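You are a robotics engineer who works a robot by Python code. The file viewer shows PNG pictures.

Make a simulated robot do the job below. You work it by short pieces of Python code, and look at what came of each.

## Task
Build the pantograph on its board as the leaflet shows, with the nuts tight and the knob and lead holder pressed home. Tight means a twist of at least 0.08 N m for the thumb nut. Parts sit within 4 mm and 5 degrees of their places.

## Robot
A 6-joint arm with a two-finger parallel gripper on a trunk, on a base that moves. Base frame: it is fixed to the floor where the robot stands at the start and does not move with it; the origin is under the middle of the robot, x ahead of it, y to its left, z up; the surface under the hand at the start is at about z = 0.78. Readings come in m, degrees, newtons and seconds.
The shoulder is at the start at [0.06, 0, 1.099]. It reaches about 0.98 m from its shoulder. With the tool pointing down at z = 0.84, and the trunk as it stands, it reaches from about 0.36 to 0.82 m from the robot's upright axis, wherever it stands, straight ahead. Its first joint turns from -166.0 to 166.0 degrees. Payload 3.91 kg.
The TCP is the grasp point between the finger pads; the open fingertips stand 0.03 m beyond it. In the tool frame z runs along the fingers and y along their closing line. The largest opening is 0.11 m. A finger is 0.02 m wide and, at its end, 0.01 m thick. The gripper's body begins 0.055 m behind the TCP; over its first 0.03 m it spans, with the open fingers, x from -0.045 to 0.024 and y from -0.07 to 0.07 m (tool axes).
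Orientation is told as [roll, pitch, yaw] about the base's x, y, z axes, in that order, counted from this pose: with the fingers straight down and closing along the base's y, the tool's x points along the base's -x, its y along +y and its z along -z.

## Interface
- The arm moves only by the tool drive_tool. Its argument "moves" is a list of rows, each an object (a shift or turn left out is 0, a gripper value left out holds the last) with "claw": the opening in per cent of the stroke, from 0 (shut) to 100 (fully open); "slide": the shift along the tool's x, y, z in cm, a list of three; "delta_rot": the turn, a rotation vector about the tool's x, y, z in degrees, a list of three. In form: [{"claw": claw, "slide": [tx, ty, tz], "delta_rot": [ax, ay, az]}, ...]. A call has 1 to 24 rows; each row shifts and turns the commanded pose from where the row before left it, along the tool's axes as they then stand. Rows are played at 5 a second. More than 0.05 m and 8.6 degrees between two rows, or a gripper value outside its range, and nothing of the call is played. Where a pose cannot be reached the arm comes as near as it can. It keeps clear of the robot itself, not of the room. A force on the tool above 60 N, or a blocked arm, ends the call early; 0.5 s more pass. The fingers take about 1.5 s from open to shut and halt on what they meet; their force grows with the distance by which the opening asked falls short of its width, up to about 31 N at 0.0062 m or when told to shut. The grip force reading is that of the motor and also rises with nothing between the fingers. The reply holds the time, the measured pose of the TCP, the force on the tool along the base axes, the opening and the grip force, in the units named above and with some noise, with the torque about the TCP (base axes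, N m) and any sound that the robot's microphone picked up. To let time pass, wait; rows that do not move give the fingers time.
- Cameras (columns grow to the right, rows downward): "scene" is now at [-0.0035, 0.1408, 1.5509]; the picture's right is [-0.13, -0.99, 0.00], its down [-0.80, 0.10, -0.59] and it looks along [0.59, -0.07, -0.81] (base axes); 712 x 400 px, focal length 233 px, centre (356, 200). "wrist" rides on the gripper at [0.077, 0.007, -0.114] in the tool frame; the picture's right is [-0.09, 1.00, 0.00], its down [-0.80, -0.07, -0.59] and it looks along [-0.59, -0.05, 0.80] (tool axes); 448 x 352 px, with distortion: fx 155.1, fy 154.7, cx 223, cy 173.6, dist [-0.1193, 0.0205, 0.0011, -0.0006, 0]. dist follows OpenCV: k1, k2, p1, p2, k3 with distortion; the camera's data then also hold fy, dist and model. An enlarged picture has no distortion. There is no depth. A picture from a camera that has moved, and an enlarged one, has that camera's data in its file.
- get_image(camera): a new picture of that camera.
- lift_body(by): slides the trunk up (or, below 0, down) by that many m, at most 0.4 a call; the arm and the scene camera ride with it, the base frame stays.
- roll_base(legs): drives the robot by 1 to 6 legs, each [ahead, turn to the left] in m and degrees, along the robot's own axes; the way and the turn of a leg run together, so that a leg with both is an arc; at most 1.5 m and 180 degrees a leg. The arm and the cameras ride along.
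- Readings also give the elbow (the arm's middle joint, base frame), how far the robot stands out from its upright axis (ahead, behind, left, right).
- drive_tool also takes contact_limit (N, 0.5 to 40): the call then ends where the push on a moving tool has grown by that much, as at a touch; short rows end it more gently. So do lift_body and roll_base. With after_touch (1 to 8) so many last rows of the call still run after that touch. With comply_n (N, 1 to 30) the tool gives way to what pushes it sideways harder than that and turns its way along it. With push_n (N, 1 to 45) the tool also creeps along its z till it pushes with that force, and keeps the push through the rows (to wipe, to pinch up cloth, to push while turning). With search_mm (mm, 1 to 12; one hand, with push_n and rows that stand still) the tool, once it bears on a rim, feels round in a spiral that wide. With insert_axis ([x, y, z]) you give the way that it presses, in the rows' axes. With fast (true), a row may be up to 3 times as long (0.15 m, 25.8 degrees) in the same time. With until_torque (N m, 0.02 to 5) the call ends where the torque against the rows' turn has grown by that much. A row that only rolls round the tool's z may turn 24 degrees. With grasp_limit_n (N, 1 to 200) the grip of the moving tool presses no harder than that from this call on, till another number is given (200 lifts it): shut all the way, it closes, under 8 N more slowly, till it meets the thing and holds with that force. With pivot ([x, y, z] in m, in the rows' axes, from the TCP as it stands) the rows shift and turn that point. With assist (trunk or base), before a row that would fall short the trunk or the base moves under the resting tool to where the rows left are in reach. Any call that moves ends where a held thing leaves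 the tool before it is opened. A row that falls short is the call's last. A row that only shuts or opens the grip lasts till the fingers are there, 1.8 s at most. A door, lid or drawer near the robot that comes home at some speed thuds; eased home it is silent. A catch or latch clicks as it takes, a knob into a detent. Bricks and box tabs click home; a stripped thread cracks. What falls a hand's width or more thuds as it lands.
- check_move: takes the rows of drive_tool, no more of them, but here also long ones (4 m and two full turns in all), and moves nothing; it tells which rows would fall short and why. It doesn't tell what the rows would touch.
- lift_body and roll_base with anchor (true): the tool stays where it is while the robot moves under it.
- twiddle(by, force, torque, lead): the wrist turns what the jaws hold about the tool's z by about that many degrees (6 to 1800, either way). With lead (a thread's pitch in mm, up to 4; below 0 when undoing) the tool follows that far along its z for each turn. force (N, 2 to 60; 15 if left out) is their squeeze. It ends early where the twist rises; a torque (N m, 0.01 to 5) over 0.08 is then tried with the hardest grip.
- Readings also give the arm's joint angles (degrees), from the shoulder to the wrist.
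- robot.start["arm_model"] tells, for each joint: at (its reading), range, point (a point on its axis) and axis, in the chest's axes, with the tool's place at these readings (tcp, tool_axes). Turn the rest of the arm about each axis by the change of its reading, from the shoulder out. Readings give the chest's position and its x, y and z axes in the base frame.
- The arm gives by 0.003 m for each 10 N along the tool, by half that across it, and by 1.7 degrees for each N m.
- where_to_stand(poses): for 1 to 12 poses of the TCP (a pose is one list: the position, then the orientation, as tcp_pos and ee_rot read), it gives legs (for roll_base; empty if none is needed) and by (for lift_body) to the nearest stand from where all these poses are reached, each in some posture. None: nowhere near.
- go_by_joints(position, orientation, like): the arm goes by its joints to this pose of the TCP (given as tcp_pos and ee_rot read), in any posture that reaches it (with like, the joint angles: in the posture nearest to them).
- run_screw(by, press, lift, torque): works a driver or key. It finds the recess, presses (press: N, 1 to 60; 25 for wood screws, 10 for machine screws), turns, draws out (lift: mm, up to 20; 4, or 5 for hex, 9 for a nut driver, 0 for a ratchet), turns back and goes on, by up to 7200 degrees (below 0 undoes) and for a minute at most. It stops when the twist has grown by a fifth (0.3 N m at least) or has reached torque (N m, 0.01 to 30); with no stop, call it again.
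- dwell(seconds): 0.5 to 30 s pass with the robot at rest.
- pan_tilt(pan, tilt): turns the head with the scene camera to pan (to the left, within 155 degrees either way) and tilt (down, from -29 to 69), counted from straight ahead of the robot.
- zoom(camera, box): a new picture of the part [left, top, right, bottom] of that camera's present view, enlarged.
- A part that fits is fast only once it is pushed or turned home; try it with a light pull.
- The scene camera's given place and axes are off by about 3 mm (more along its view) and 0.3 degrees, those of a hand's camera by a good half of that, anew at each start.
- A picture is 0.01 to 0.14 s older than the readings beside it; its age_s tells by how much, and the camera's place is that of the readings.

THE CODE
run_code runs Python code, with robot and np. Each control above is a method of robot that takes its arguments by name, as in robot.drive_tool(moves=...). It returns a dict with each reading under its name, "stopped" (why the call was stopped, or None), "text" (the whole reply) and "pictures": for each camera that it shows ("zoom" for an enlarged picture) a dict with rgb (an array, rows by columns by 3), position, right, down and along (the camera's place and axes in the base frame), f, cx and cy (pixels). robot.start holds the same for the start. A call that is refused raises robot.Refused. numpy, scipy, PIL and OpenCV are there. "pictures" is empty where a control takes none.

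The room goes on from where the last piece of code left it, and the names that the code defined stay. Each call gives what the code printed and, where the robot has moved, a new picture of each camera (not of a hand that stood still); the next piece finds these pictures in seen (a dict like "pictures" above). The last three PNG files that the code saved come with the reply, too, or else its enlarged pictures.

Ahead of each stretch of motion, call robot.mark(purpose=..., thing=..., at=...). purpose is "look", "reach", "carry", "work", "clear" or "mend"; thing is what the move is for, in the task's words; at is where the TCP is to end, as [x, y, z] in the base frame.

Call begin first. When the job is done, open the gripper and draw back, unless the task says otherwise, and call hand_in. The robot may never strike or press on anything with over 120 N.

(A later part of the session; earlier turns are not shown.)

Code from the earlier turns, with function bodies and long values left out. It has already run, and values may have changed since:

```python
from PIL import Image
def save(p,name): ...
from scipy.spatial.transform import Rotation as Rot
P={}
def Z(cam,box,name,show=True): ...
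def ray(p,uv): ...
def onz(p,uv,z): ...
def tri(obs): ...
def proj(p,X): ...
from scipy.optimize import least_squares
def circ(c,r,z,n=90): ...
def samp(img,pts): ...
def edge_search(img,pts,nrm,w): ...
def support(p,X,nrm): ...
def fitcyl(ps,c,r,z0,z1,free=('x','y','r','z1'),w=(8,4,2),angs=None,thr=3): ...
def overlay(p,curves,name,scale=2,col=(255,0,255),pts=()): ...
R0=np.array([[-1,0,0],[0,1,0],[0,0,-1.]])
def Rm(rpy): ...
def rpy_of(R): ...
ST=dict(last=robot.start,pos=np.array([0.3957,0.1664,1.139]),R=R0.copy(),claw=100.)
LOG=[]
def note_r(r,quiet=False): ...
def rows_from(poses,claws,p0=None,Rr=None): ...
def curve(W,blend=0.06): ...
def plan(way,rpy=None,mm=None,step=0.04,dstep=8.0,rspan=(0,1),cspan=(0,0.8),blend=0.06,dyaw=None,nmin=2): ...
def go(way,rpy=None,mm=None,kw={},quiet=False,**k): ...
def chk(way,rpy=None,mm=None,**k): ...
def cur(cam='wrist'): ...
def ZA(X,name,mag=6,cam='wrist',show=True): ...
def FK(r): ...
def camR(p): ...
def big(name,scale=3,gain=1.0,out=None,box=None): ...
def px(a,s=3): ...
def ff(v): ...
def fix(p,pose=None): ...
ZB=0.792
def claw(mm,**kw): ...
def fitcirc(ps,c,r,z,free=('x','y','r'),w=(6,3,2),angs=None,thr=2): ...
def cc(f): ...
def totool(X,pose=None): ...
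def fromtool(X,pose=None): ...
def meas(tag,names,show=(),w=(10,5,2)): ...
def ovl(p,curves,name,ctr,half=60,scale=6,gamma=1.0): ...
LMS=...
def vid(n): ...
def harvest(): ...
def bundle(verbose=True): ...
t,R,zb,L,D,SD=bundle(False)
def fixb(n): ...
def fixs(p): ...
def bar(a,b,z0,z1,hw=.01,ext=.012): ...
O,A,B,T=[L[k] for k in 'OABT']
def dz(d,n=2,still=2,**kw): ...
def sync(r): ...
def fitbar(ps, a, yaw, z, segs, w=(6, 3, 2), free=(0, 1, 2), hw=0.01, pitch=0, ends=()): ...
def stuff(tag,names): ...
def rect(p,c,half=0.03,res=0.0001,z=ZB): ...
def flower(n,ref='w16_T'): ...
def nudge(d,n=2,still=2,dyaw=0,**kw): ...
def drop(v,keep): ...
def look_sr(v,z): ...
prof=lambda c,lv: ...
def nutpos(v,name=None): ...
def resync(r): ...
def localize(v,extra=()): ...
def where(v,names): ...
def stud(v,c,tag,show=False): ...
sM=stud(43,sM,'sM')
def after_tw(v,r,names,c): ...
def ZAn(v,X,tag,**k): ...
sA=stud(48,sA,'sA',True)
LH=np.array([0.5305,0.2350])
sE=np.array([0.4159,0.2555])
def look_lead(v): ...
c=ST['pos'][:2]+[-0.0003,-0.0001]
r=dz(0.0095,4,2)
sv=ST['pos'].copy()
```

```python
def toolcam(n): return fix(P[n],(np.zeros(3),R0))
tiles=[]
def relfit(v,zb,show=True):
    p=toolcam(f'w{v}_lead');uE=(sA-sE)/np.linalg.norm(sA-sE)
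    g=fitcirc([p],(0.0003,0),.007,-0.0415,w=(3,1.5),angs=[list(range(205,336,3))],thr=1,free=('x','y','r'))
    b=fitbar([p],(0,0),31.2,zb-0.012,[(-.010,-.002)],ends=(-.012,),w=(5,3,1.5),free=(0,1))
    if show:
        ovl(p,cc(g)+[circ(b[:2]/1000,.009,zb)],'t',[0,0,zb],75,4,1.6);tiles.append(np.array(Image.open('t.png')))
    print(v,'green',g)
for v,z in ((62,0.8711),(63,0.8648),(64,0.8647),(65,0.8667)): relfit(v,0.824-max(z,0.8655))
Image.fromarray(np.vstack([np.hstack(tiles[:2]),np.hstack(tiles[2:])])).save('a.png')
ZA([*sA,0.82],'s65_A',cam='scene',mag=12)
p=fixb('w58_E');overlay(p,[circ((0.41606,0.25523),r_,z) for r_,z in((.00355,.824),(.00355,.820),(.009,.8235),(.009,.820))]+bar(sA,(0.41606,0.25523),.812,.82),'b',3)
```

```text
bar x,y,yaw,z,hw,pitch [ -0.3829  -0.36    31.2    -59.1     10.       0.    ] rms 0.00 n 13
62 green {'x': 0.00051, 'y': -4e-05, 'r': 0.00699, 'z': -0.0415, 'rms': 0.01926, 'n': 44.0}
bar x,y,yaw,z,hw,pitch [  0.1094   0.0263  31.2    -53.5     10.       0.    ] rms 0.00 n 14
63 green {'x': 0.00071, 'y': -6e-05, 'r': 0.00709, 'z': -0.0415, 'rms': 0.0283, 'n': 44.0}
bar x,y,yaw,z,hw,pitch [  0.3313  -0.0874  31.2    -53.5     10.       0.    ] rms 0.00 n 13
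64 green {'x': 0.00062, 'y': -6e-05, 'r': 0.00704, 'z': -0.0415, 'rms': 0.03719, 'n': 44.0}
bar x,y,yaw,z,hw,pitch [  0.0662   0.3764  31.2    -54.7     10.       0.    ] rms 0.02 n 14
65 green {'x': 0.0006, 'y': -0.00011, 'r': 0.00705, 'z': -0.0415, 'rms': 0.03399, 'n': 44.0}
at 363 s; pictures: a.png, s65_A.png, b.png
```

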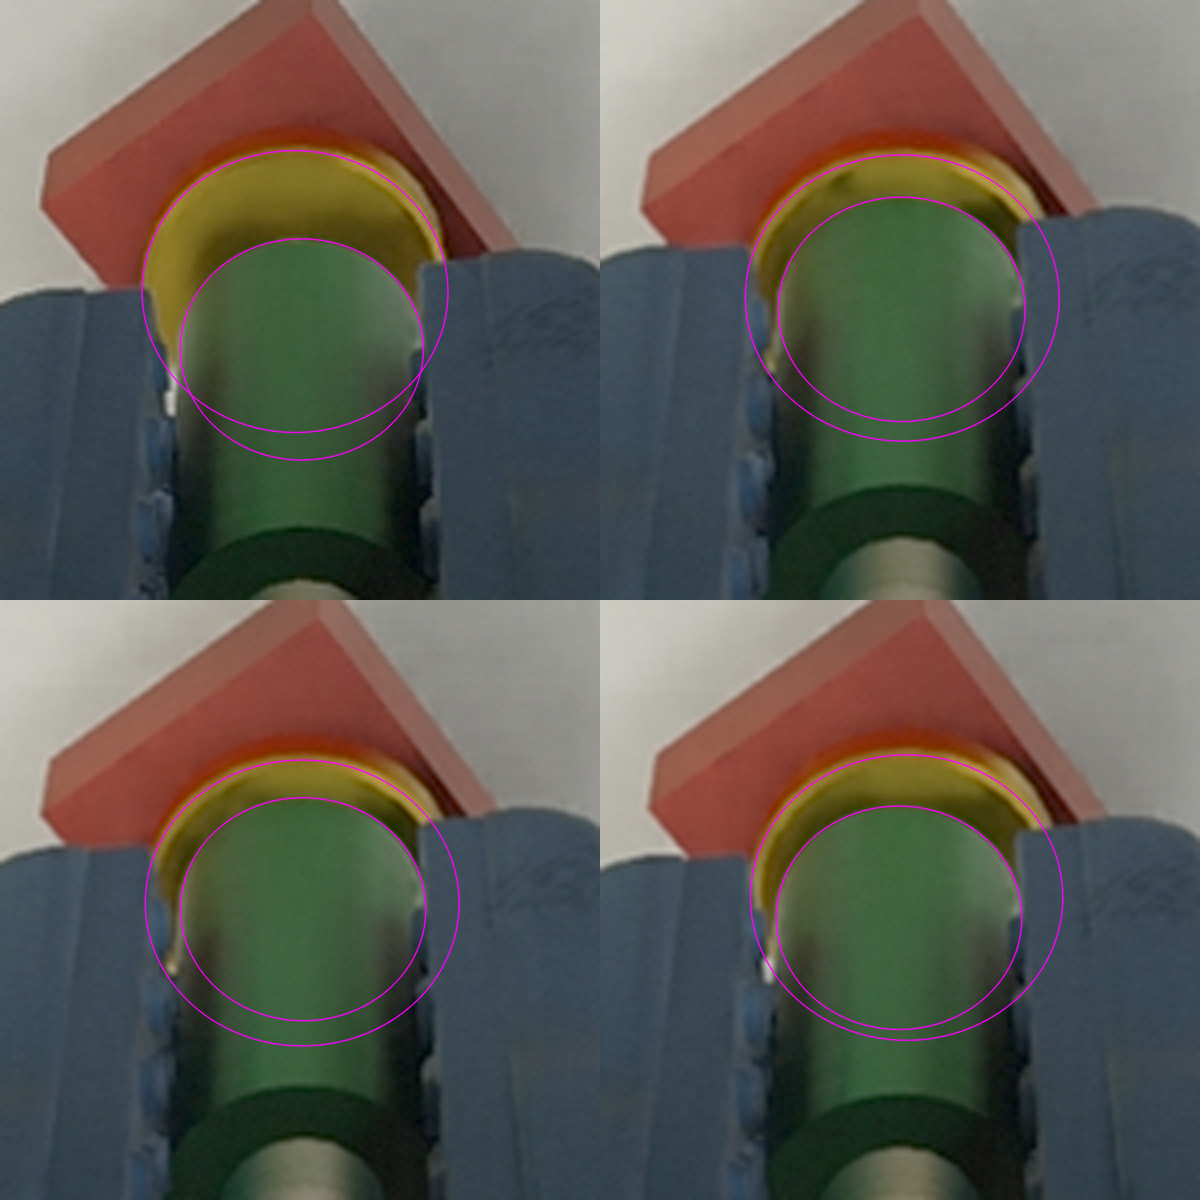

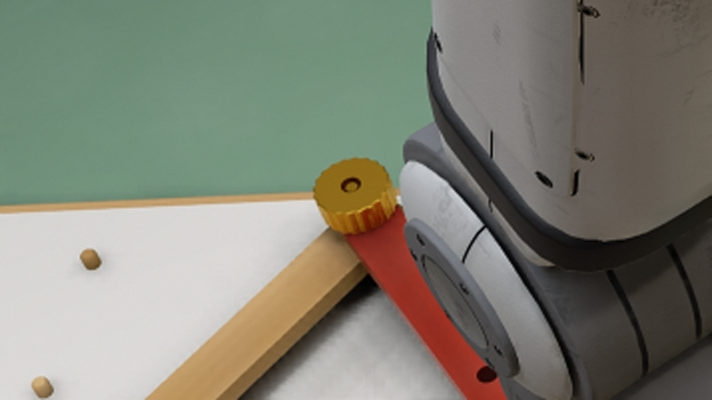

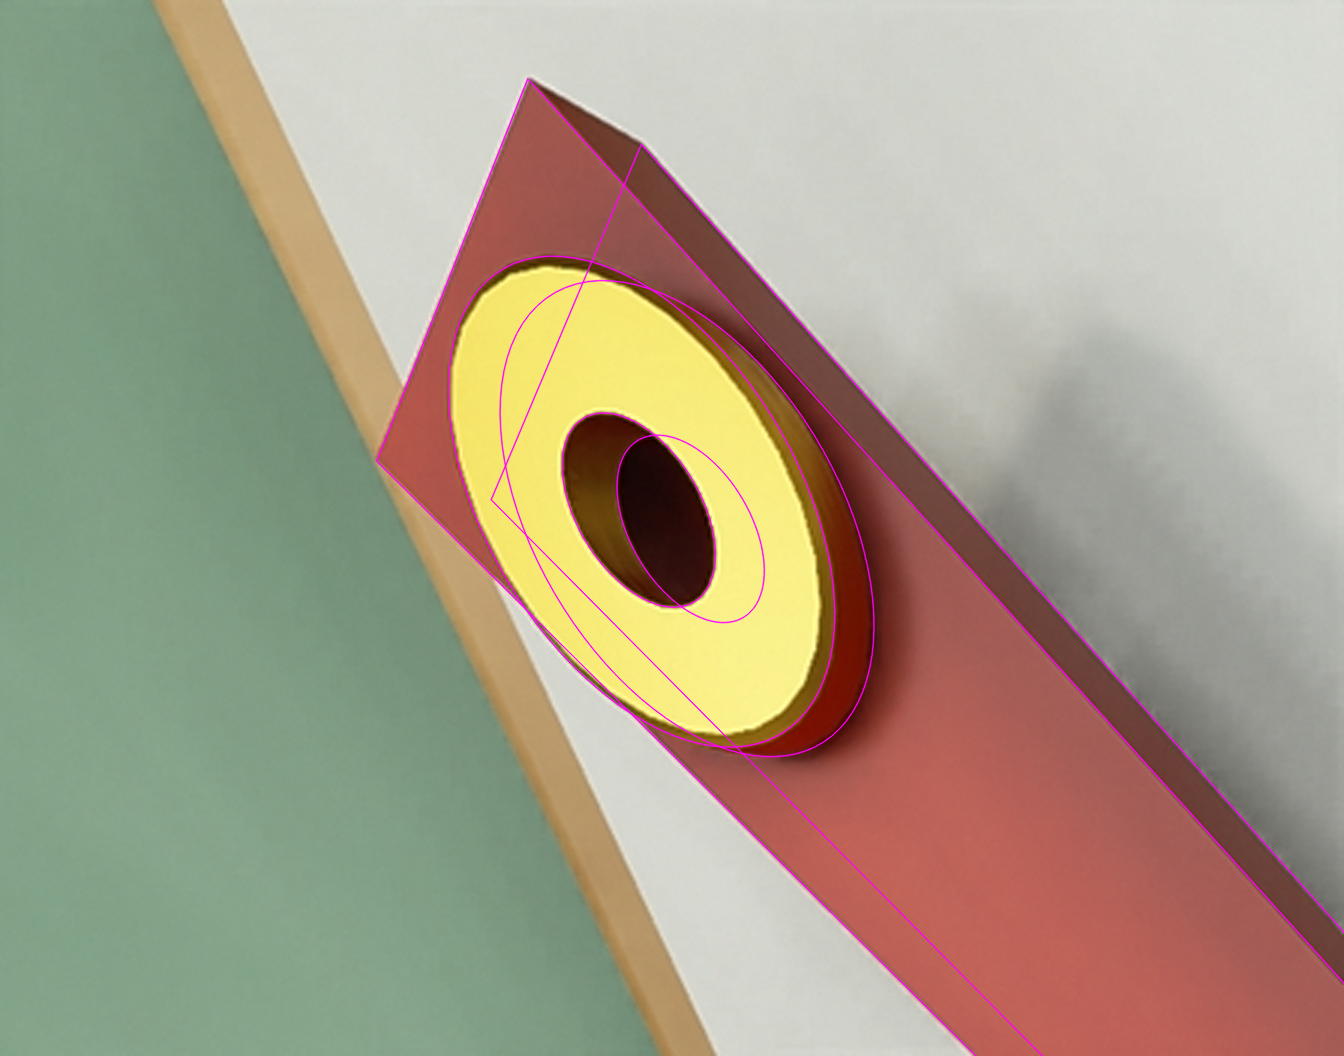

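```python
def look2(v):
    r=ST['last'];sv=ST['pos'].copy();ST['pos'][2]=r['tcp_pos'][2]
    where(v,['o']);ZAn(v,[*sE,0.845],'lead',mag=5);z=ST['pos'][2]+D[v][2]/1000;print('tcp',ST['pos']+D[v][:3]/1000);ST['pos']=sv
    relfit(v,0.824-max(z,0.8655))
    ZA([*sA,0.82],f's{v}_A',cam='scene',mag=12,show=False);ZA([*sE,0.82],f's{v}_E',cam='scene',mag=12,show=False)
    print('nut A',fitcyl([fixs(f's{v}_A')],sA,.0126,.821,.8308,w=(8,4,2),free=('x','y')))
print('nut A before',fitcyl([fixs('s65_A')],sA,.0126,.821,.8308,w=(8,4,2),free=('x','y')))
robot.mark(purpose='work',thing='lead holder',at=[*sE,0.864])
c=ST['pos'][:2]+[0.0003,0.0002]
r=go([[*c,0.884]],step=0.006,quiet=True)
r=go([[*c,0.868]],step=0.004)
look2(66)
r=dz(-0.0125,8,3)
look2(67)
Image.fromarray(np.hstack(tiles[-2:])).save('a.png')
```

```text
nut A before {'x': 0.64705, 'y': 0.39499, 'r': 0.0126, 'z0': 0.821, 'z1': 0.8308, 'rms': 0.34942}
    rows 4 cmd [0.4159 0.2551 0.884 ] [ 0.  0. -0.] err mm [-0.1  0.2 -1.7]
{'time_s': 365.6, 'tcp_pos': [0.4157, 0.2544, 0.8675], 'ee_rot': [0.2, 0.0, 0.1], 'contact_force': [-0.1, -0.1, -0.4], 'ft_torque': [0.02, 0.01, -0.01], 'width': 0.0126, 'grasp_force': 31.0, 'stopped': None}
    joint angles: [-35.5, 35.7, 0.0, 122.3, 0.4, 21.8, 35.2] | joints allow a turn about the tool's z of: [130.0, -210.0]
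    rows 6 cmd [0.4159 0.2551 0.868 ] [ 0.  0. -0.] err mm [-0.2 -0.7 -0.5]
view 66 ['o'] delta [ 0.29 -0.49  0.14  0.2  -0.01  0.09] sd [0.43 0.35 0.69 0.12 0.12 0.12] maxres 0.5
tcp [0.4162 0.2546 0.8676]
bar x,y,yaw,z,hw,pitch [  0.105    0.0583  31.2    -55.6438  10.       0.    ] rms 0.00 n 14
66 green {'x': 0.00063, 'y': -8e-05, 'r': 0.00707, 'z': -0.0415, 'rms': 0.03617, 'n': 44.0}
nut A {'x': 0.6471, 'y': 0.39508, 'r': 0.0126, 'z0': 0.821, 'z1': 0.8308, 'rms': 0.27558}
{'time_s': 367.9, 'tcp_pos': [0.4171, 0.2547, 0.8634], 'ee_rot': [0.1, -0.3, 0.0], 'contact_force': [-0.2, -1.7, 25.0], 'ft_torque': [-0.11, 0.08, 0.0], 'width': 0.0126, 'grasp_force': 30.8, 'stopped': None}
    mean force: [-1.03, -1.19, 25.0] | joint angles: [-35.6, 36.4, 0.0, 122.0, 0.2, 21.3, 35.4] | joints allow a turn about the tool's z of: [130.0, -210.0]
view 67 ['o'] delta [ 0.69  0.08  0.16  0.11 -0.3  -0.  ] sd [0.43 0.35 0.69 0.12 0.12 0.12] maxres 0.3
tcp [0.4166 0.2552 0.8636]
bar x,y,yaw,z,hw,pitch [ -0.494   -0.2151  31.2    -53.5     10.       0.    ] rms 0.00 n 14
67 green {'x': 0.00074, 'y': -0.00011, 'r': 0.0071, 'z': -0.0415, 'rms': 0.07178, 'n': 44.0}
nut A {'x': 0.64799, 'y': 0.39528, 'r': 0.0126, 'z0': 0.821, 'z1': 0.8308, 'rms': 0.35494}
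at 368 s; pictures: scene, wrist, t.png, a.png
```

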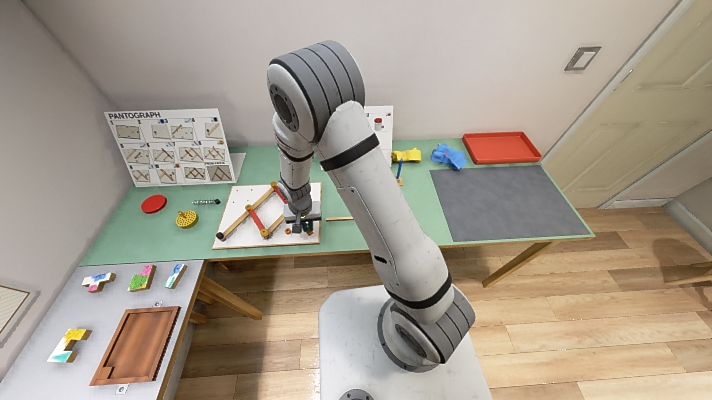

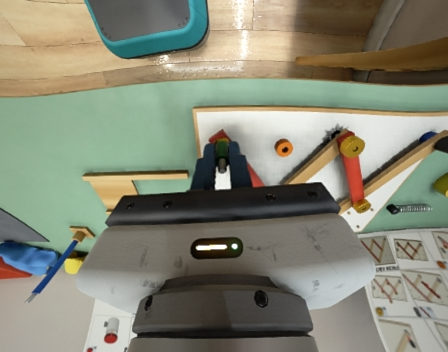

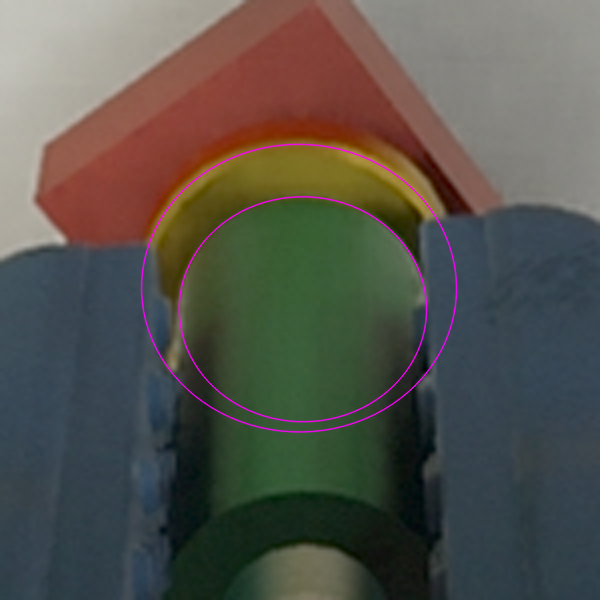

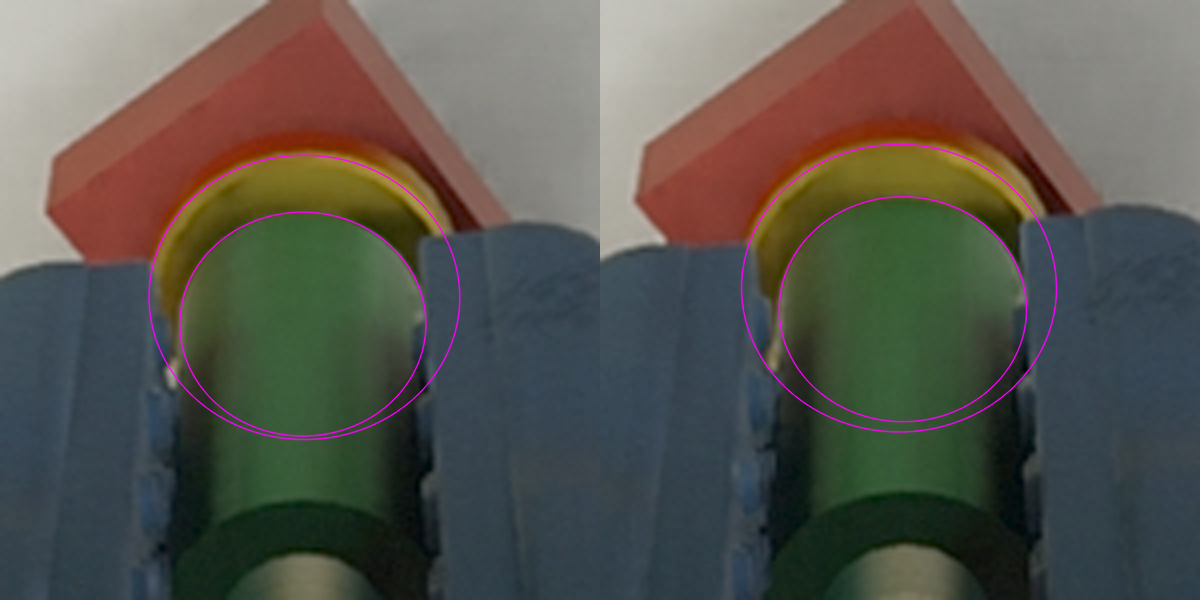

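```python
r=robot.dwell(seconds=4);note_r(r)
look2(68)
Image.fromarray(np.hstack(tiles[-2:])).save('a.png')
```

```text
{'time_s': 371.9, 'tcp_pos': [0.417, 0.2551, 0.8634], 'ee_rot': [0.2, -0.4, 0.0], 'contact_force': [0.3, -1.2, 23.3], 'ft_torque': [-0.09, -0.02, 0.05], 'width': 0.0126, 'grasp_force': 31.0, 'stopped': None}
    mean force: [-0.29, -1.38, 23.29] | joint angles: [-35.6, 36.4, 0.0, 122.1, 0.1, 21.1, 35.6]
view 68 ['o'] delta [ 0.6   0.26  0.13  0.21 -0.4   0.  ] sd [0.43 0.35 0.68 0.12 0.12 0.12] maxres 0.3
tcp [0.4165 0.2554 0.8635]
bar x,y,yaw,z,hw,pitch [ -0.2978  -0.3771  31.2    -53.5     10.       0.    ] rms 0.00 n 14
68 green {'x': 0.00075, 'y': -6e-05, 'r': 0.00708, 'z': -0.0415, 'rms': 0.08857, 'n': 44.0}
nut A {'x': 0.64817, 'y': 0.39539, 'r': 0.0126, 'z0': 0.821, 'z1': 0.8308, 'rms': 0.32895}
at 372 s; pictures: scene, wrist, t.png, a.png
```

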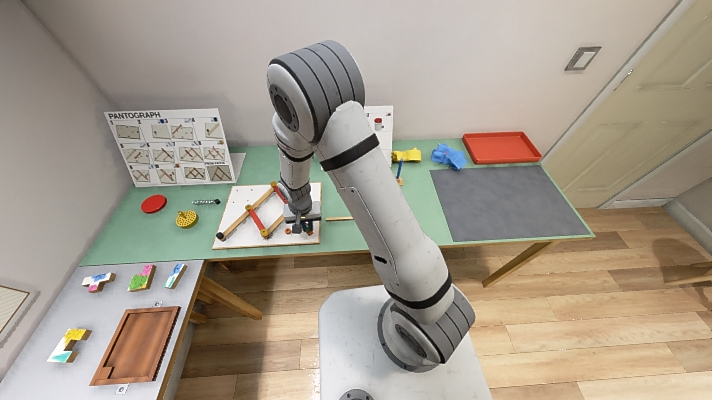

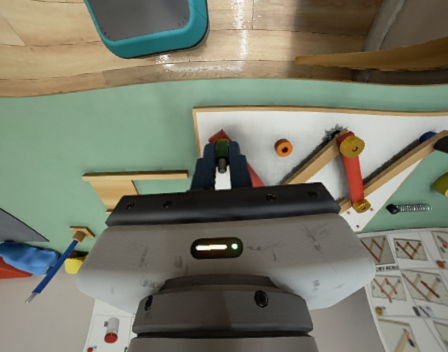

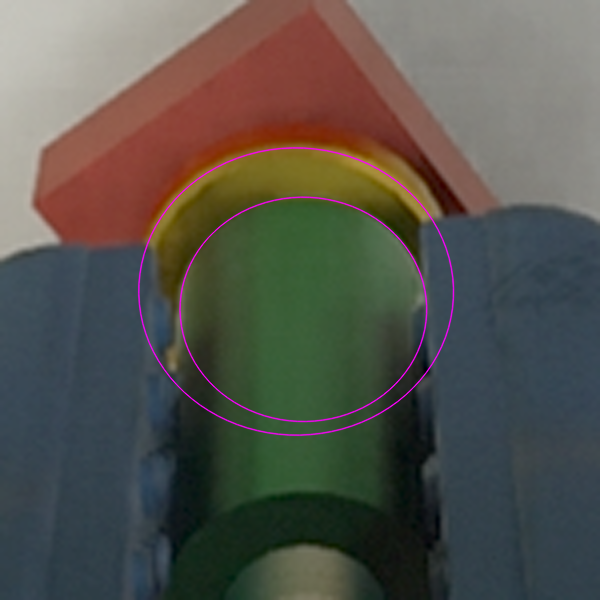

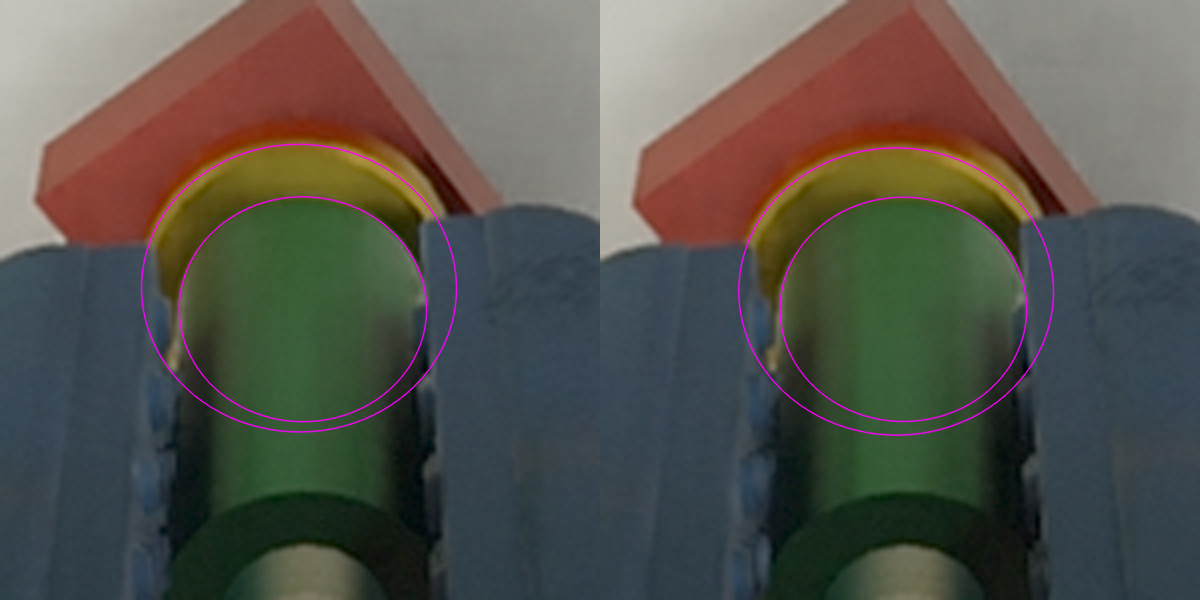

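```python
CNR=None
print(onz(fixb('w1_c1'),(224,176),ZB))
sT=np.array([0.4271,0.4108])
def survey(v):
    r=ST['last'];sv=ST['pos'].copy();ST['pos'][2]=r['tcp_pos'][2]
    for k,X in dict(nT=[*sT,.826],nM=[*sM,.826],kO=[*O,.82],p2=[*LMS['p2'][0],ZB],cNR=[0.384,0.226,ZB],cNL=[0.4087,0.5968,ZB],h3=[*(sE+(sA-sE)/3),.82],E=[*sE,.82],o=[*LMS['o'][0],.80]).items(): ZAn(v,X,'x'+k)
    ST['pos']=sv
    Z('scene',[208,180,326,246],f's{v}_board',False)
survey(68)
Image.fromarray(np.vstack([np.hstack([P['w68_x'+k]['rgb'] for k in ks]) for ks in (('nT','nM','kO'),('cNR','cNL','h3'))])).save('a.png')
overlay(fixs('s68_board'),[],'b',2)
```

```text
[0.3808 0.2235 0.792 ]
at 372 s; pictures: a.png, b.png
```

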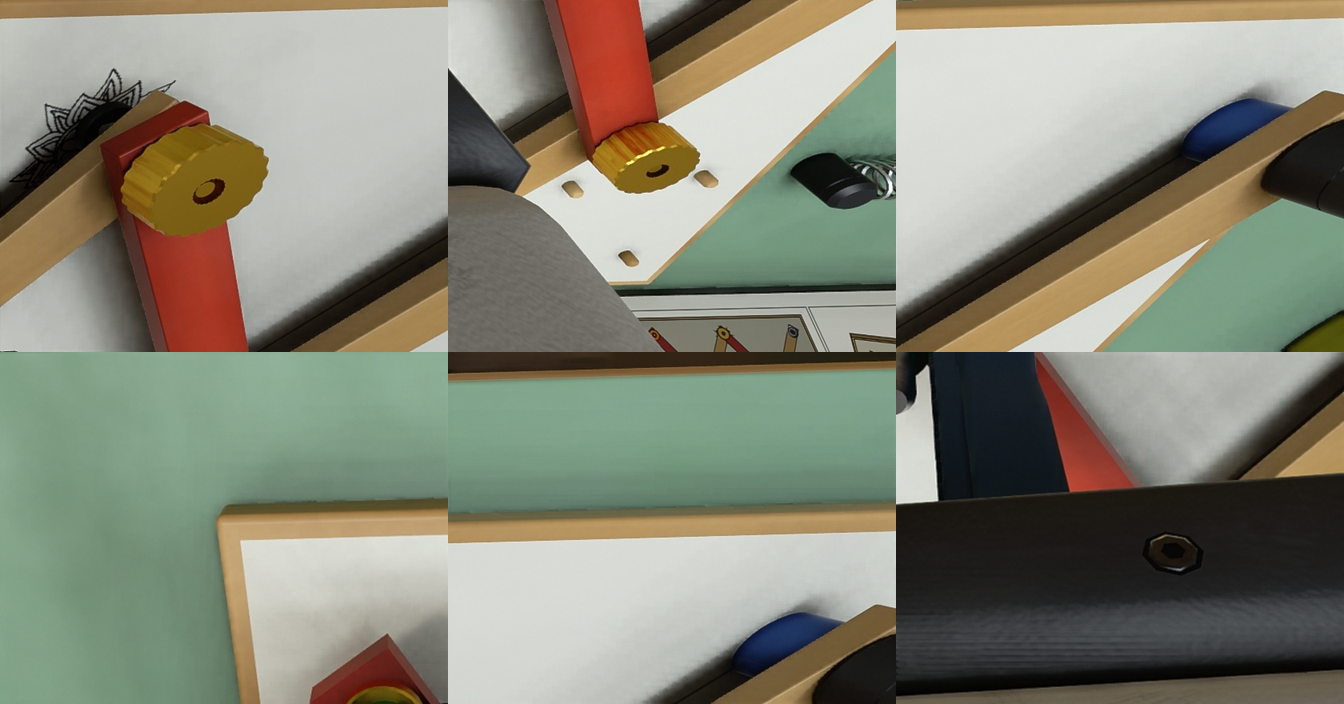

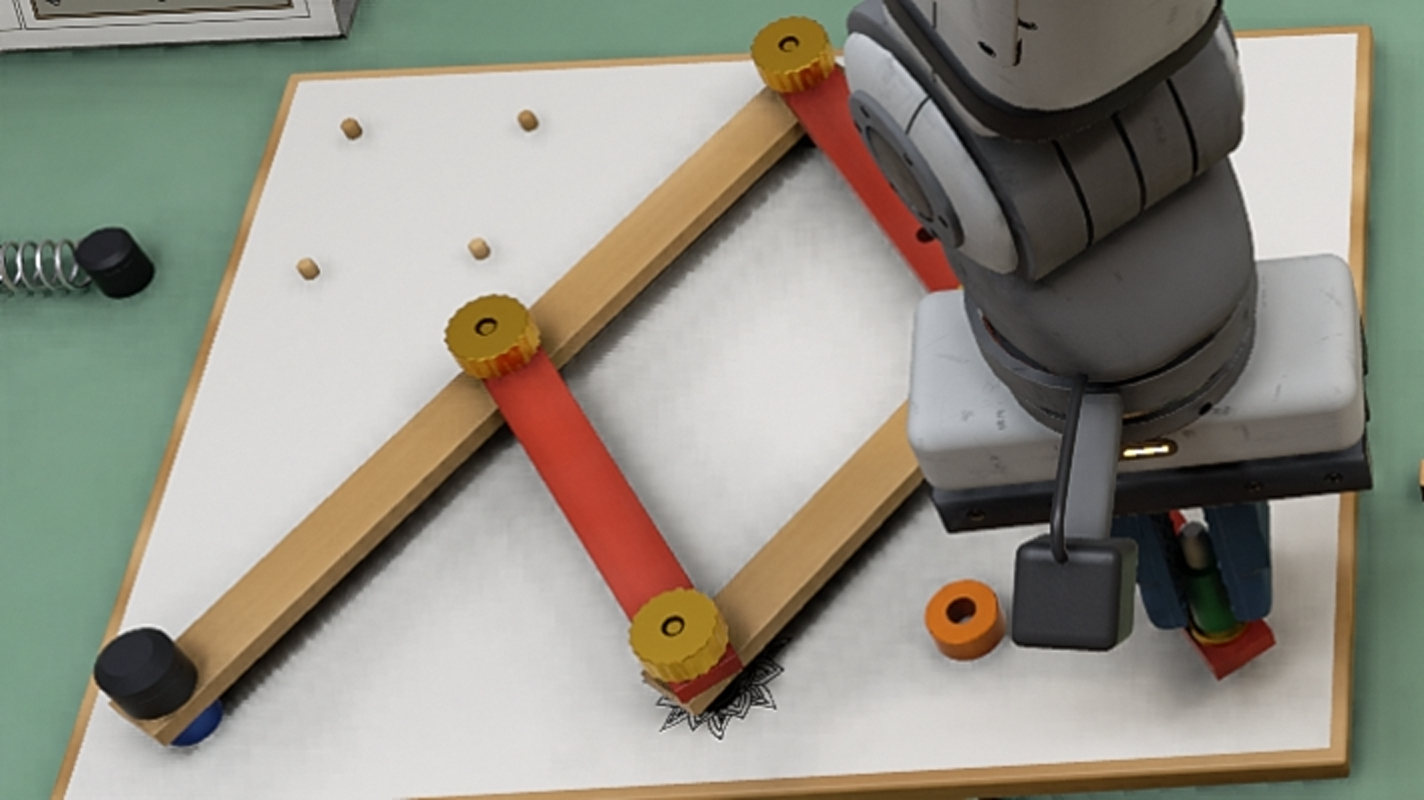

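```python
uE=(sA-sE)/np.linalg.norm(sA-sE);nE=np.array([-uE[1],uE[0]])
import io,contextlib
def quiet(f,*a,**k):
    with contextlib.redirect_stdout(io.StringIO()): return f(*a,**k)
for v in (60,62,63,64,65,66,67,68):
    s=fixs(f's{v}_E');fo=fitcyl([s],LMS['o'][0],.011,ZB,ZB+.0113,w=(4,2),free=('x','y','r'),angs=[list(range(60,300,5))]);do=np.array([fo['x'],fo['y']])-LMS['o'][0]
    b=quiet(fitbar,[s],sE,31.2,0.812,[(-.010,-.002)],ends=(-.012,),w=(4,2,1.5),free=(0,1));e=b[:2]/1000-do-sE
    out=f'{v} E along %.2f across %.2f'%(e@uE*1000,e@nE*1000)
    if v>=65:
        s=fixs(f's{v}_A');fp=fitcyl([s],LMS['p1'][0],.00275,ZB,ZB+.005,w=(3,2),free=('x','y','r'));dp=np.array([fp['x'],fp['y']])-LMS['p1'][0]
        h=sA-uE*.045;fh=fitcirc([s],h,.0036,.82,w=(4,2,1.5),free=('x','y'),angs=[list(range(20,270,6))]);e=np.array([fh['x'],fh['y']])-dp-h
        fn=fitcyl([s],sA,.0126,.821,.8308,w=(6,3,2),free=('x','y'));e2=np.array([fn['x'],fn['y']])-dp-sA
        out+='  hole along %.2f across %.2f   nutA along %.2f across %.2f'%(e@uE*1000,e@nE*1000,e2@uE*1000,e2@nE*1000)
    s=fixs(f's{v}_E')
    print(out)
for r_ in LOG[-9:]: x,R_=FK(r_);print(r_['time_s'],x,r_['tcp_pos'],r_['contact_force'][2])
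for v in (59,60,62,63,64,65,66,67,68):
    print(v,fitcirc([toolcam(f'w{v}_lead')],(0.0004,0),.0025,0.0063,w=(3,2,1.5),thr=1,free=('x','y')))
```

```text
60 E along -0.02 across -0.75
62 E along 0.04 across -0.43
63 E along -0.95 across -1.06
64 E along -0.98 across -0.36
65 E along -0.29 across -0.74  hole along 1.25 across -1.20   nutA along -0.57 across -0.58
66 E along -0.06 across -0.53  hole along -0.35 across -0.97   nutA along -0.52 across -0.55
67 E along -0.91 across -0.52  hole along -0.08 across -0.71   nutA along 0.26 across -0.79
68 E along -0.69 across -0.45  hole along 0.27 across 0.34   nutA along 0.42 across -0.75
355.4 [0.4168 0.2552 0.8925] [0.4164, 0.2561, 0.8922] -1.0
357.6 [0.4167 0.2553 0.8706] [0.417, 0.2564, 0.8711] -1.1
360.1 [0.4165 0.2552 0.8638] [0.4165, 0.2553, 0.8652] 2.0
361.4 [0.4161 0.2547 0.8638] [0.4162, 0.2554, 0.8651] 17.1
362.7 [0.4148 0.2556 0.8677] [0.4157, 0.2559, 0.8667] -0.4
364.0 [0.4157 0.2553 0.883 ] [0.4158, 0.2553, 0.8823] -0.3
365.6 [0.4161 0.2546 0.8673] [0.4157, 0.2544, 0.8675] -0.4
367.9 [0.4173 0.2555 0.8633] [0.4171, 0.2547, 0.8634] 25.0
371.9 [0.4174 0.2554 0.8629] [0.417, 0.2551, 0.8634] 23.3
59 {'x': 0.0003, 'y': 0.00032, 'r': 0.0025, 'z': 0.0063, 'rms': 0.01347, 'n': 59.0}
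60 {'x': 0.00039, 'y': 3e-05, 'r': 0.0025, 'z': 0.0063, 'rms': 0.21033, 'n': 60.0}
62 {'x': 0.00039, 'y': 3e-05, 'r': 0.0025, 'z': 0.0063, 'rms': 0.02375, 'n': 60.0}
63 {'x': 0.00041, 'y': 3e-05, 'r': 0.0025, 'z': 0.0063, 'rms': 0.02899, 'n': 60.0}
64 {'x': 0.00038, 'y': 1e-05, 'r': 0.0025, 'z': 0.0063, 'rms': 0.05897, 'n': 60.0}
65 {'x': 0.00039, 'y': 1e-05, 'r': 0.0025, 'z': 0.0063, 'rms': 0.02136, 'n': 60.0}
66 {'x': 0.00041, 'y': 0.0, 'r': 0.0025, 'z': 0.0063, 'rms': 0.00661, 'n': 60.0}
67 {'x': 0.00101, 'y': 5e-05, 'r': 0.0025, 'z': 0.0063, 'rms': 0.19718, 'n': 60.0}
68 {'x': 0.00102, 'y': 7e-05, 'r': 0.0025, 'z': 0.0063, 'rms': 0.2264, 'n': 60.0}
at 372 s; pictures: none, as the robot has not moved
```

```python
r=dz(0.014,5,2)
look2(69);survey(69)
Image.fromarray(np.hstack(tiles[-2:])).save('a.png')
def Epos(v):
    s=fixs(f's{v}_E');fo=fitcyl([s],LMS['o'][0],.011,ZB,ZB+.0113,w=(4,2),free=('x','y','r'),angs=[list(range(60,300,5))]);do=np.array([fo['x'],fo['y']])-LMS['o'][0]
    b=quiet(fitbar,[s],sE,31.2,0.812,[(-.010,-.002)],ends=(-.012,),w=(6,3,1.5),free=(0,1));e=b[:2]/1000-do-sE
    print(f'{v} E along %.2f across %.2f'%(e@uE*1000,e@nE*1000),'FK',FK(ST['last'])[0])
Epos(69)
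```

```text
{'time_s': 373.4, 'tcp_pos': [0.4162, 0.2567, 0.8689], 'ee_rot': [0.2, 0.1, 0.0], 'contact_force': [-0.5, -0.7, 0.0], 'ft_torque': [0.03, 0.01, 0.01], 'width': 0.0126, 'grasp_force': 31.0, 'stopped': None}
    mean force: [0.07, 0.12, -0.28] | joint angles: [-35.7, 35.5, 0.0, 122.3, 0.4, 22.1, 35.4] | joints allow a turn about the tool's z of: [130.0, -210.0]
view 69 ['o'] delta [ 0.18  0.7  -0.02  0.2   0.1  -0.  ] sd [0.42 0.34 0.68 0.12 0.12 0.12] maxres 0.1
tcp [0.4161 0.2558 0.8689]
bar x,y,yaw,z,hw,pitch [  0.2048  -0.0552  31.2    -56.8772  10.       0.    ] rms 0.02 n 13
69 green {'x': 0.00077, 'y': -0.00016, 'r': 0.00712, 'z': -0.0415, 'rms': 0.01986, 'n': 44.0}
nut A {'x': 0.64733, 'y': 0.39534, 'r': 0.0126, 'z0': 0.821, 'z1': 0.8308, 'rms': 0.29684}
69 E along 0.32 across -0.85 FK [0.4151 0.2559 0.8684]
at 373 s; pictures: scene, wrist, t.png, a.png
```

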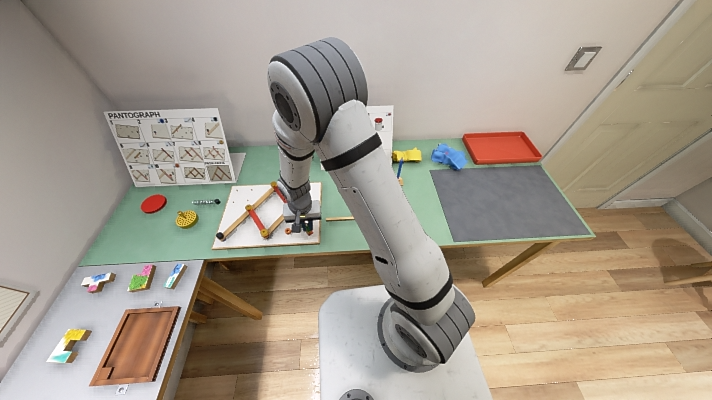

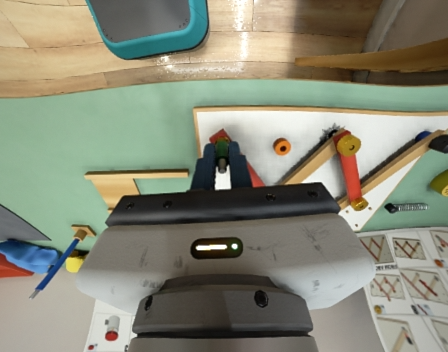

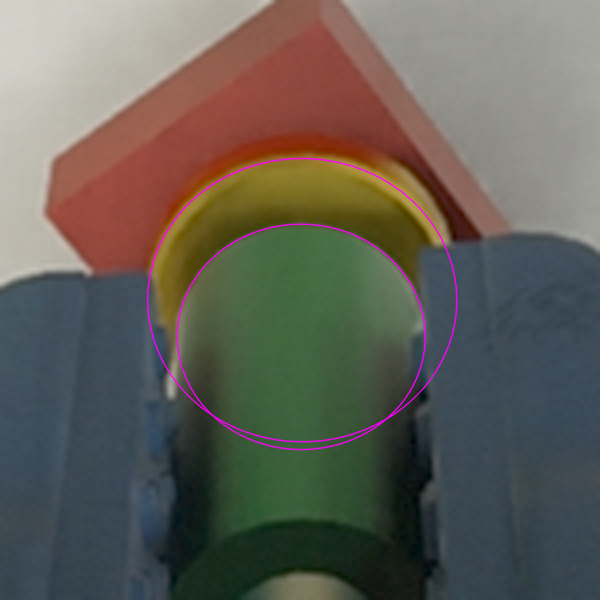

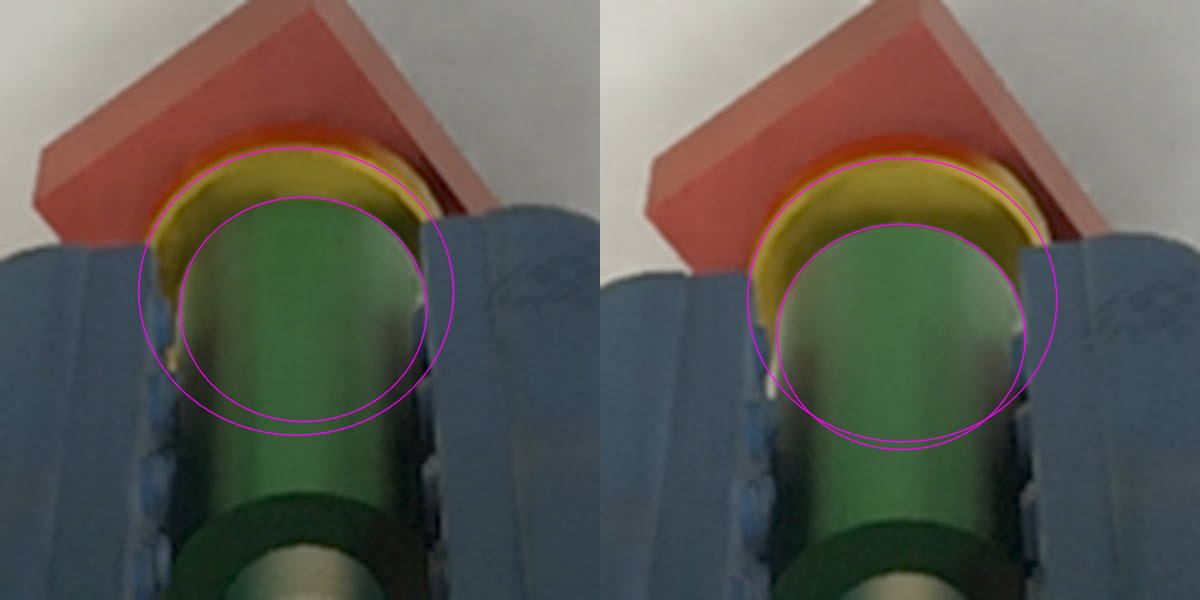

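```python
robot.mark(purpose='work',thing='lead holder',at=[*sE,0.864])
c=ST['pos'][:2]+[-0.0001,0.0]
r=go([[*c,0.908]],step=0.01,quiet=True)
r=go([[*c,0.8565]],step=0.012)
r=dz(0,1,1)
look2(70);Epos(70)
Image.fromarray(np.hstack(tiles[-2:])).save('a.png')
```

```text
rows 5 cmd [0.4158 0.2551 0.908 ] [ 0.  0. -0.] err mm [-0.9  1.1 -1.5]
{'time_s': 376.1, 'tcp_pos': [0.4149, 0.255, 0.8633], 'ee_rot': [0.1, -0.2, 0.1], 'contact_force': [-1.6, -1.4, 21.6], 'ft_torque': [-0.07, 0.09, -0.03], 'width': 0.0126, 'grasp_force': 31.2, 'stopped': None}
    joint angles: [-35.6, 36.5, 0.0, 122.2, 0.2, 21.2, 35.4] | joints allow a turn about the tool's z of: [130.0, -210.0]
    rows 6 cmd [0.4158 0.2551 0.8565] [ 0.  0. -0.] err mm [-0.9 -0.1  6.8]
{'time_s': 376.8, 'tcp_pos': [0.4151, 0.255, 0.8633], 'ee_rot': [0.1, -0.1, 0.1], 'contact_force': [-0.7, -0.5, 23.8], 'ft_torque': [-0.04, 0.09, -0.01], 'width': 0.0126, 'grasp_force': 30.9, 'stopped': None}
    mean force: [-1.25, -1.46, 20.05] | joint angles: [-35.5, 36.4, 0.0, 122.2, 0.4, 21.3, 35.2] | joints allow a turn about the tool's z of: [130.0, -210.0]
view 70 ['o'] delta [ 0.23 -0.52  0.11  0.09 -0.11  0.08] sd [0.45 0.36 0.7  0.12 0.12 0.12] maxres 0.7
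tcp [0.416  0.2546 0.8634]
bar x,y,yaw,z,hw,pitch [  0.2714   0.1493  31.2    -53.5     10.       0.    ] rms 0.00 n 13
70 green {'x': 0.00088, 'y': -0.00012, 'r': 0.00717, 'z': -0.0415, 'rms': 0.03464, 'n': 44.0}
nut A {'x': 0.64776, 'y': 0.39498, 'r': 0.0126, 'z0': 0.821, 'z1': 0.8308, 'rms': 0.37441}
70 E along -1.30 across -1.50 FK [0.4162 0.2541 0.8632]
at 377 s; pictures: scene, wrist, t.png, a.png
```

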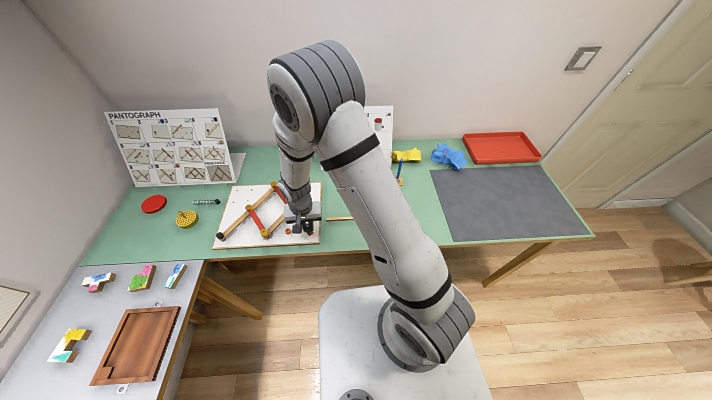

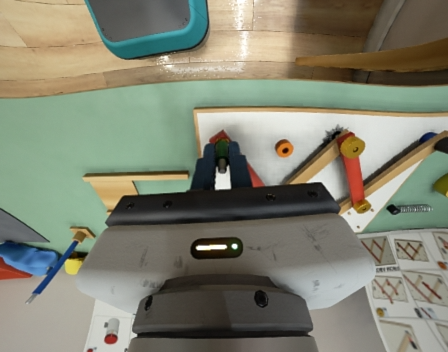

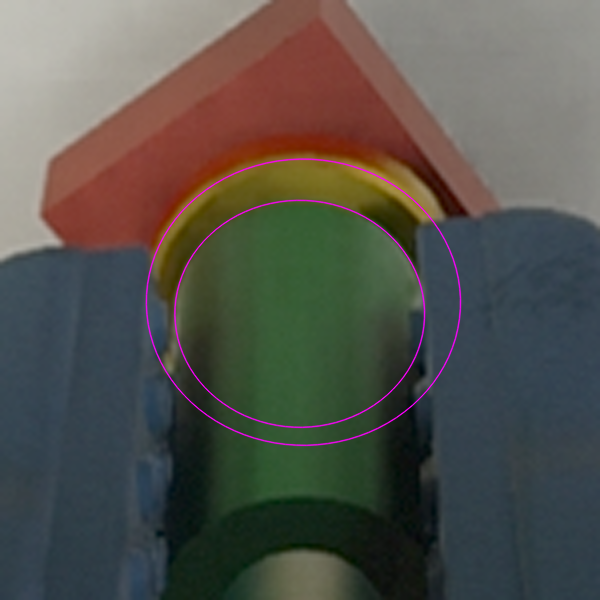

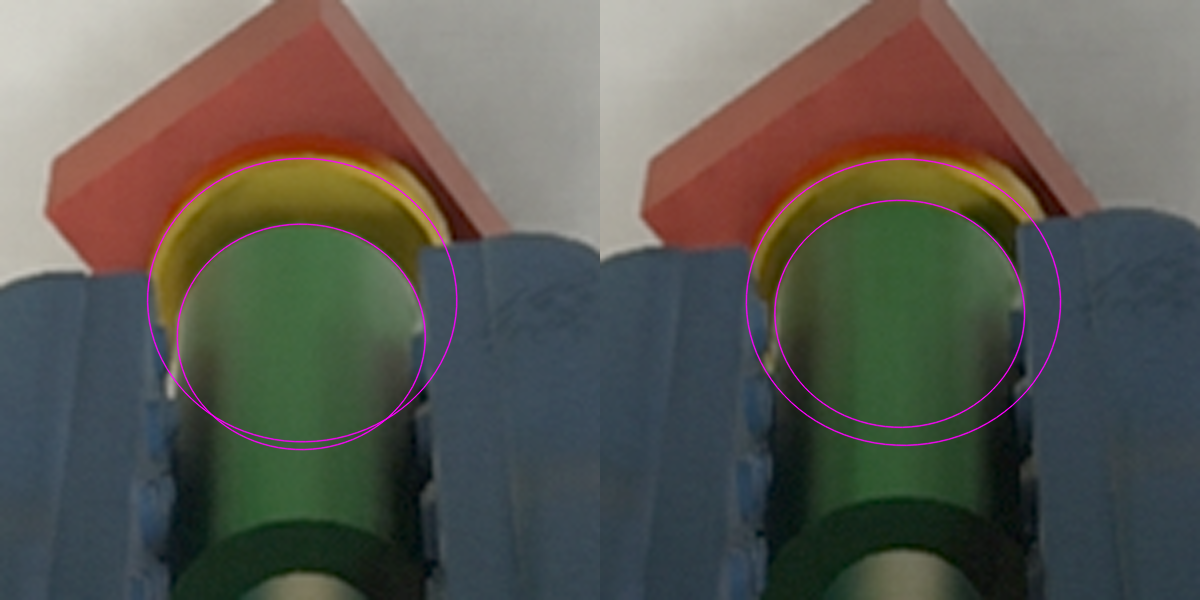

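```python
sE=np.array([0.4162,0.2551]);uE=(sA-sE)/np.linalg.norm(sA-sE);nE=np.array([-uE[1],uE[0]]);yE=np.degrees(np.arctan2(uE[1],uE[0]))
def boxpts(x,y,z,n=7):
    g=np.stack(np.meshgrid(np.linspace(*x,n),np.linspace(*y,n),np.linspace(*z,n+4)),-1).reshape(-1,3);return g
def handpts(w):
    h=w/2;out={}
    for sg,nm in((1,'f+'),(-1,'f-')):
        out[nm]=np.vstack([boxpts((-.01,.01),(sg*h,sg*(h+.011)),(.005,.03)),boxpts((-.011,.011),(sg*h,sg*(h+.019)),(-.055,.005))])
    out['rail']=boxpts((-.045,.024),(-.07,.07),(-.085,-.055),12);out['body']=boxpts((-.05,.05),(-.06,.06),(-.26,-.085),10);out['cam']=boxpts((.055,.11),(-.02,.03),(-.15,-.095))
    return out
def dcyl(X,c,r_,z1): 
    a=np.hypot(X[:,0]-c[0],X[:,1]-c[1])-r_;b=X[:,2]-z1;return np.where((a>0)&(b>0),np.hypot(a,b),np.maximum(a,b))
def dbox(X,c,u,hl,hw,z0,z1):
    n=np.array([-u[1],u[0]]);q=np.stack([np.abs((X[:,:2]-c)@u)-hl,np.abs((X[:,:2]-c)@n)-hw,np.abs(X[:,2]-(z0+z1)/2)-(z1-z0)/2],1)
    return np.linalg.norm(np.maximum(q,0),axis=1)+np.minimum(q.max(1),0)
def clearance(poses,ws):
    best={}
    for i,((x,R_),w) in enumerate(zip(poses,ws)):
        for nm,Pt in handpts(w).items():
            X=x+Pt@R_.T
            for ob,d in dict(board=X[:,2]-ZB,holder=dcyl(X,sE,.007,.872)+np.where(X[:,2]<.812,.004,0),bar=dbox(X,(sE+sA)/2,uE,.147,.01,.812,.824),stand=dcyl(X,LH,.009,.824),orange=dcyl(X,LMS['o'][0],.011,.804)).items():
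                if d.min()<best.get(ob,(9,))[0]: best[ob]=(round(float(d.min()),4),nm,i)
    print(best)
TILT=20;Rp=Rm([90-TILT,0,yE]);Q=np.r_[sE-nE*0.010,0.812];wp=0.0125*np.sin(np.radians(TILT))+0.060*np.cos(np.radians(TILT))
Pp=Q+Rp[:,1]*wp/2-Rp[:,2]*0.0255;print(Pp,wp,Rp)
Pre=Pp-np.r_[nE,0]*0.022+[0,0,0.004]
sv=dict(ST);ST['pos']=np.array([*ST['pos'][:2],0.863]);ST['claw']=30/1.1
way=[[*ST['pos'][:2],0.925],Pre+np.r_[-nE*0.035,0.06],Pre]
poses,claws=plan(way,[90-TILT,0,yE],70,blend=0.02,step=0.02,dstep=7,rspan=(0.28,0.95),cspan=(0.4,0.85));print(len(poses));clearance(poses,[c_*1.1/1000 for c_ in claws])
clearance([(Pre+(Pp-Pre)*t,Rp) for t in np.linspace(0,1,6)],[.07]*6)
ST.update(sv)
r=robot.check_move(moves=rows_from(poses+[(Pp,Rp)],[None]*(len(poses)+1)));print(r['text'])
def IK(x,R_,q0):
    def f(q):
        rr=dict(ST['last']);rr['joint angles']=[q[0],q[1],0,q[2],q[3],q[4],q[5]];a,b=FK(rr);return np.r_[(a-x)*1000,Rot.from_matrix(b@R_.T).as_rotvec(degrees=True)*3]
    return least_squares(f,q0).x
q=np.delete(np.array(ST['last']['joint angles']),2)
for x,R_ in poses+[(Pp,Rp)]: q=IK(x,R_,q);print(q.round(1))
```

```text
[0.4285 0.2349 0.8492] 0.06065680903872536 [[-0.8542 -0.1778 -0.4885]
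 [-0.5199  0.2922  0.8027]
 [ 0.      0.9397 -0.342 ]]
19
{'board': (0.0077, 'f-', 18), 'holder': (0.0038, 'f+', 18), 'bar': (0.0107, 'f+', 0), 'stand': (0.0468, 'rail', 18), 'orange': (0.0542, 'f+', 0)}
{'board': (0.0037, 'f-', 5), 'holder': (0.0016, 'f+', 3), 'bar': (0.0047, 'f-', 5), 'stand': (0.0355, 'rail', 5), 'orange': (0.071, 'f-', 5)}
every row is in reach
[-35.7  36.3 122.1   0.   21.8  35.7]
[-35.7  35.6 122.1   0.   22.4  35.7]
[-35.7  34.5 122.2   0.   23.4  35.7]
[-35.7  32.9 122.2   0.   24.9  35.7]
[-35.7  31.3 122.2   0.   26.6  35.7]
[-35.1  29.5 122.5   1.7  27.5  33.2]
[-31.9  27.9 124.1  11.6  25.7  19. ]
[-27.4  27.8 125.5  27.4  24.7  -2.7]
[-22.8  28.6 126.1  41.9  26.9 -23.3]
[-18.2  30.1 125.7  51.5  31.6 -39. ]
[-13.8  32.3 124.5  56.4  37.8 -49.9]
[-10.   35.5 122.6  58.7  44.3 -57.8]
[ -8.   39.7 120.6  60.9  50.2 -64.3]
[ -7.1  43.9 118.4  62.2  56.  -69.2]
[ -6.5  48.3 115.8  62.6  62.  -72.8]
[ -6.1  52.8 112.6  62.2  68.1 -75.3]
[ -6.   56.8 109.4  61.4  73.9 -76.8]
[ -6.1  58.5 108.   61.1  76.1 -77.4]
[ -6.2  58.7 108.   61.2  76.  -77.5]
[ -8.6  58.9 109.4  63.9  74.9 -78.7]
at 377 s; pictures: scene, wrist
```

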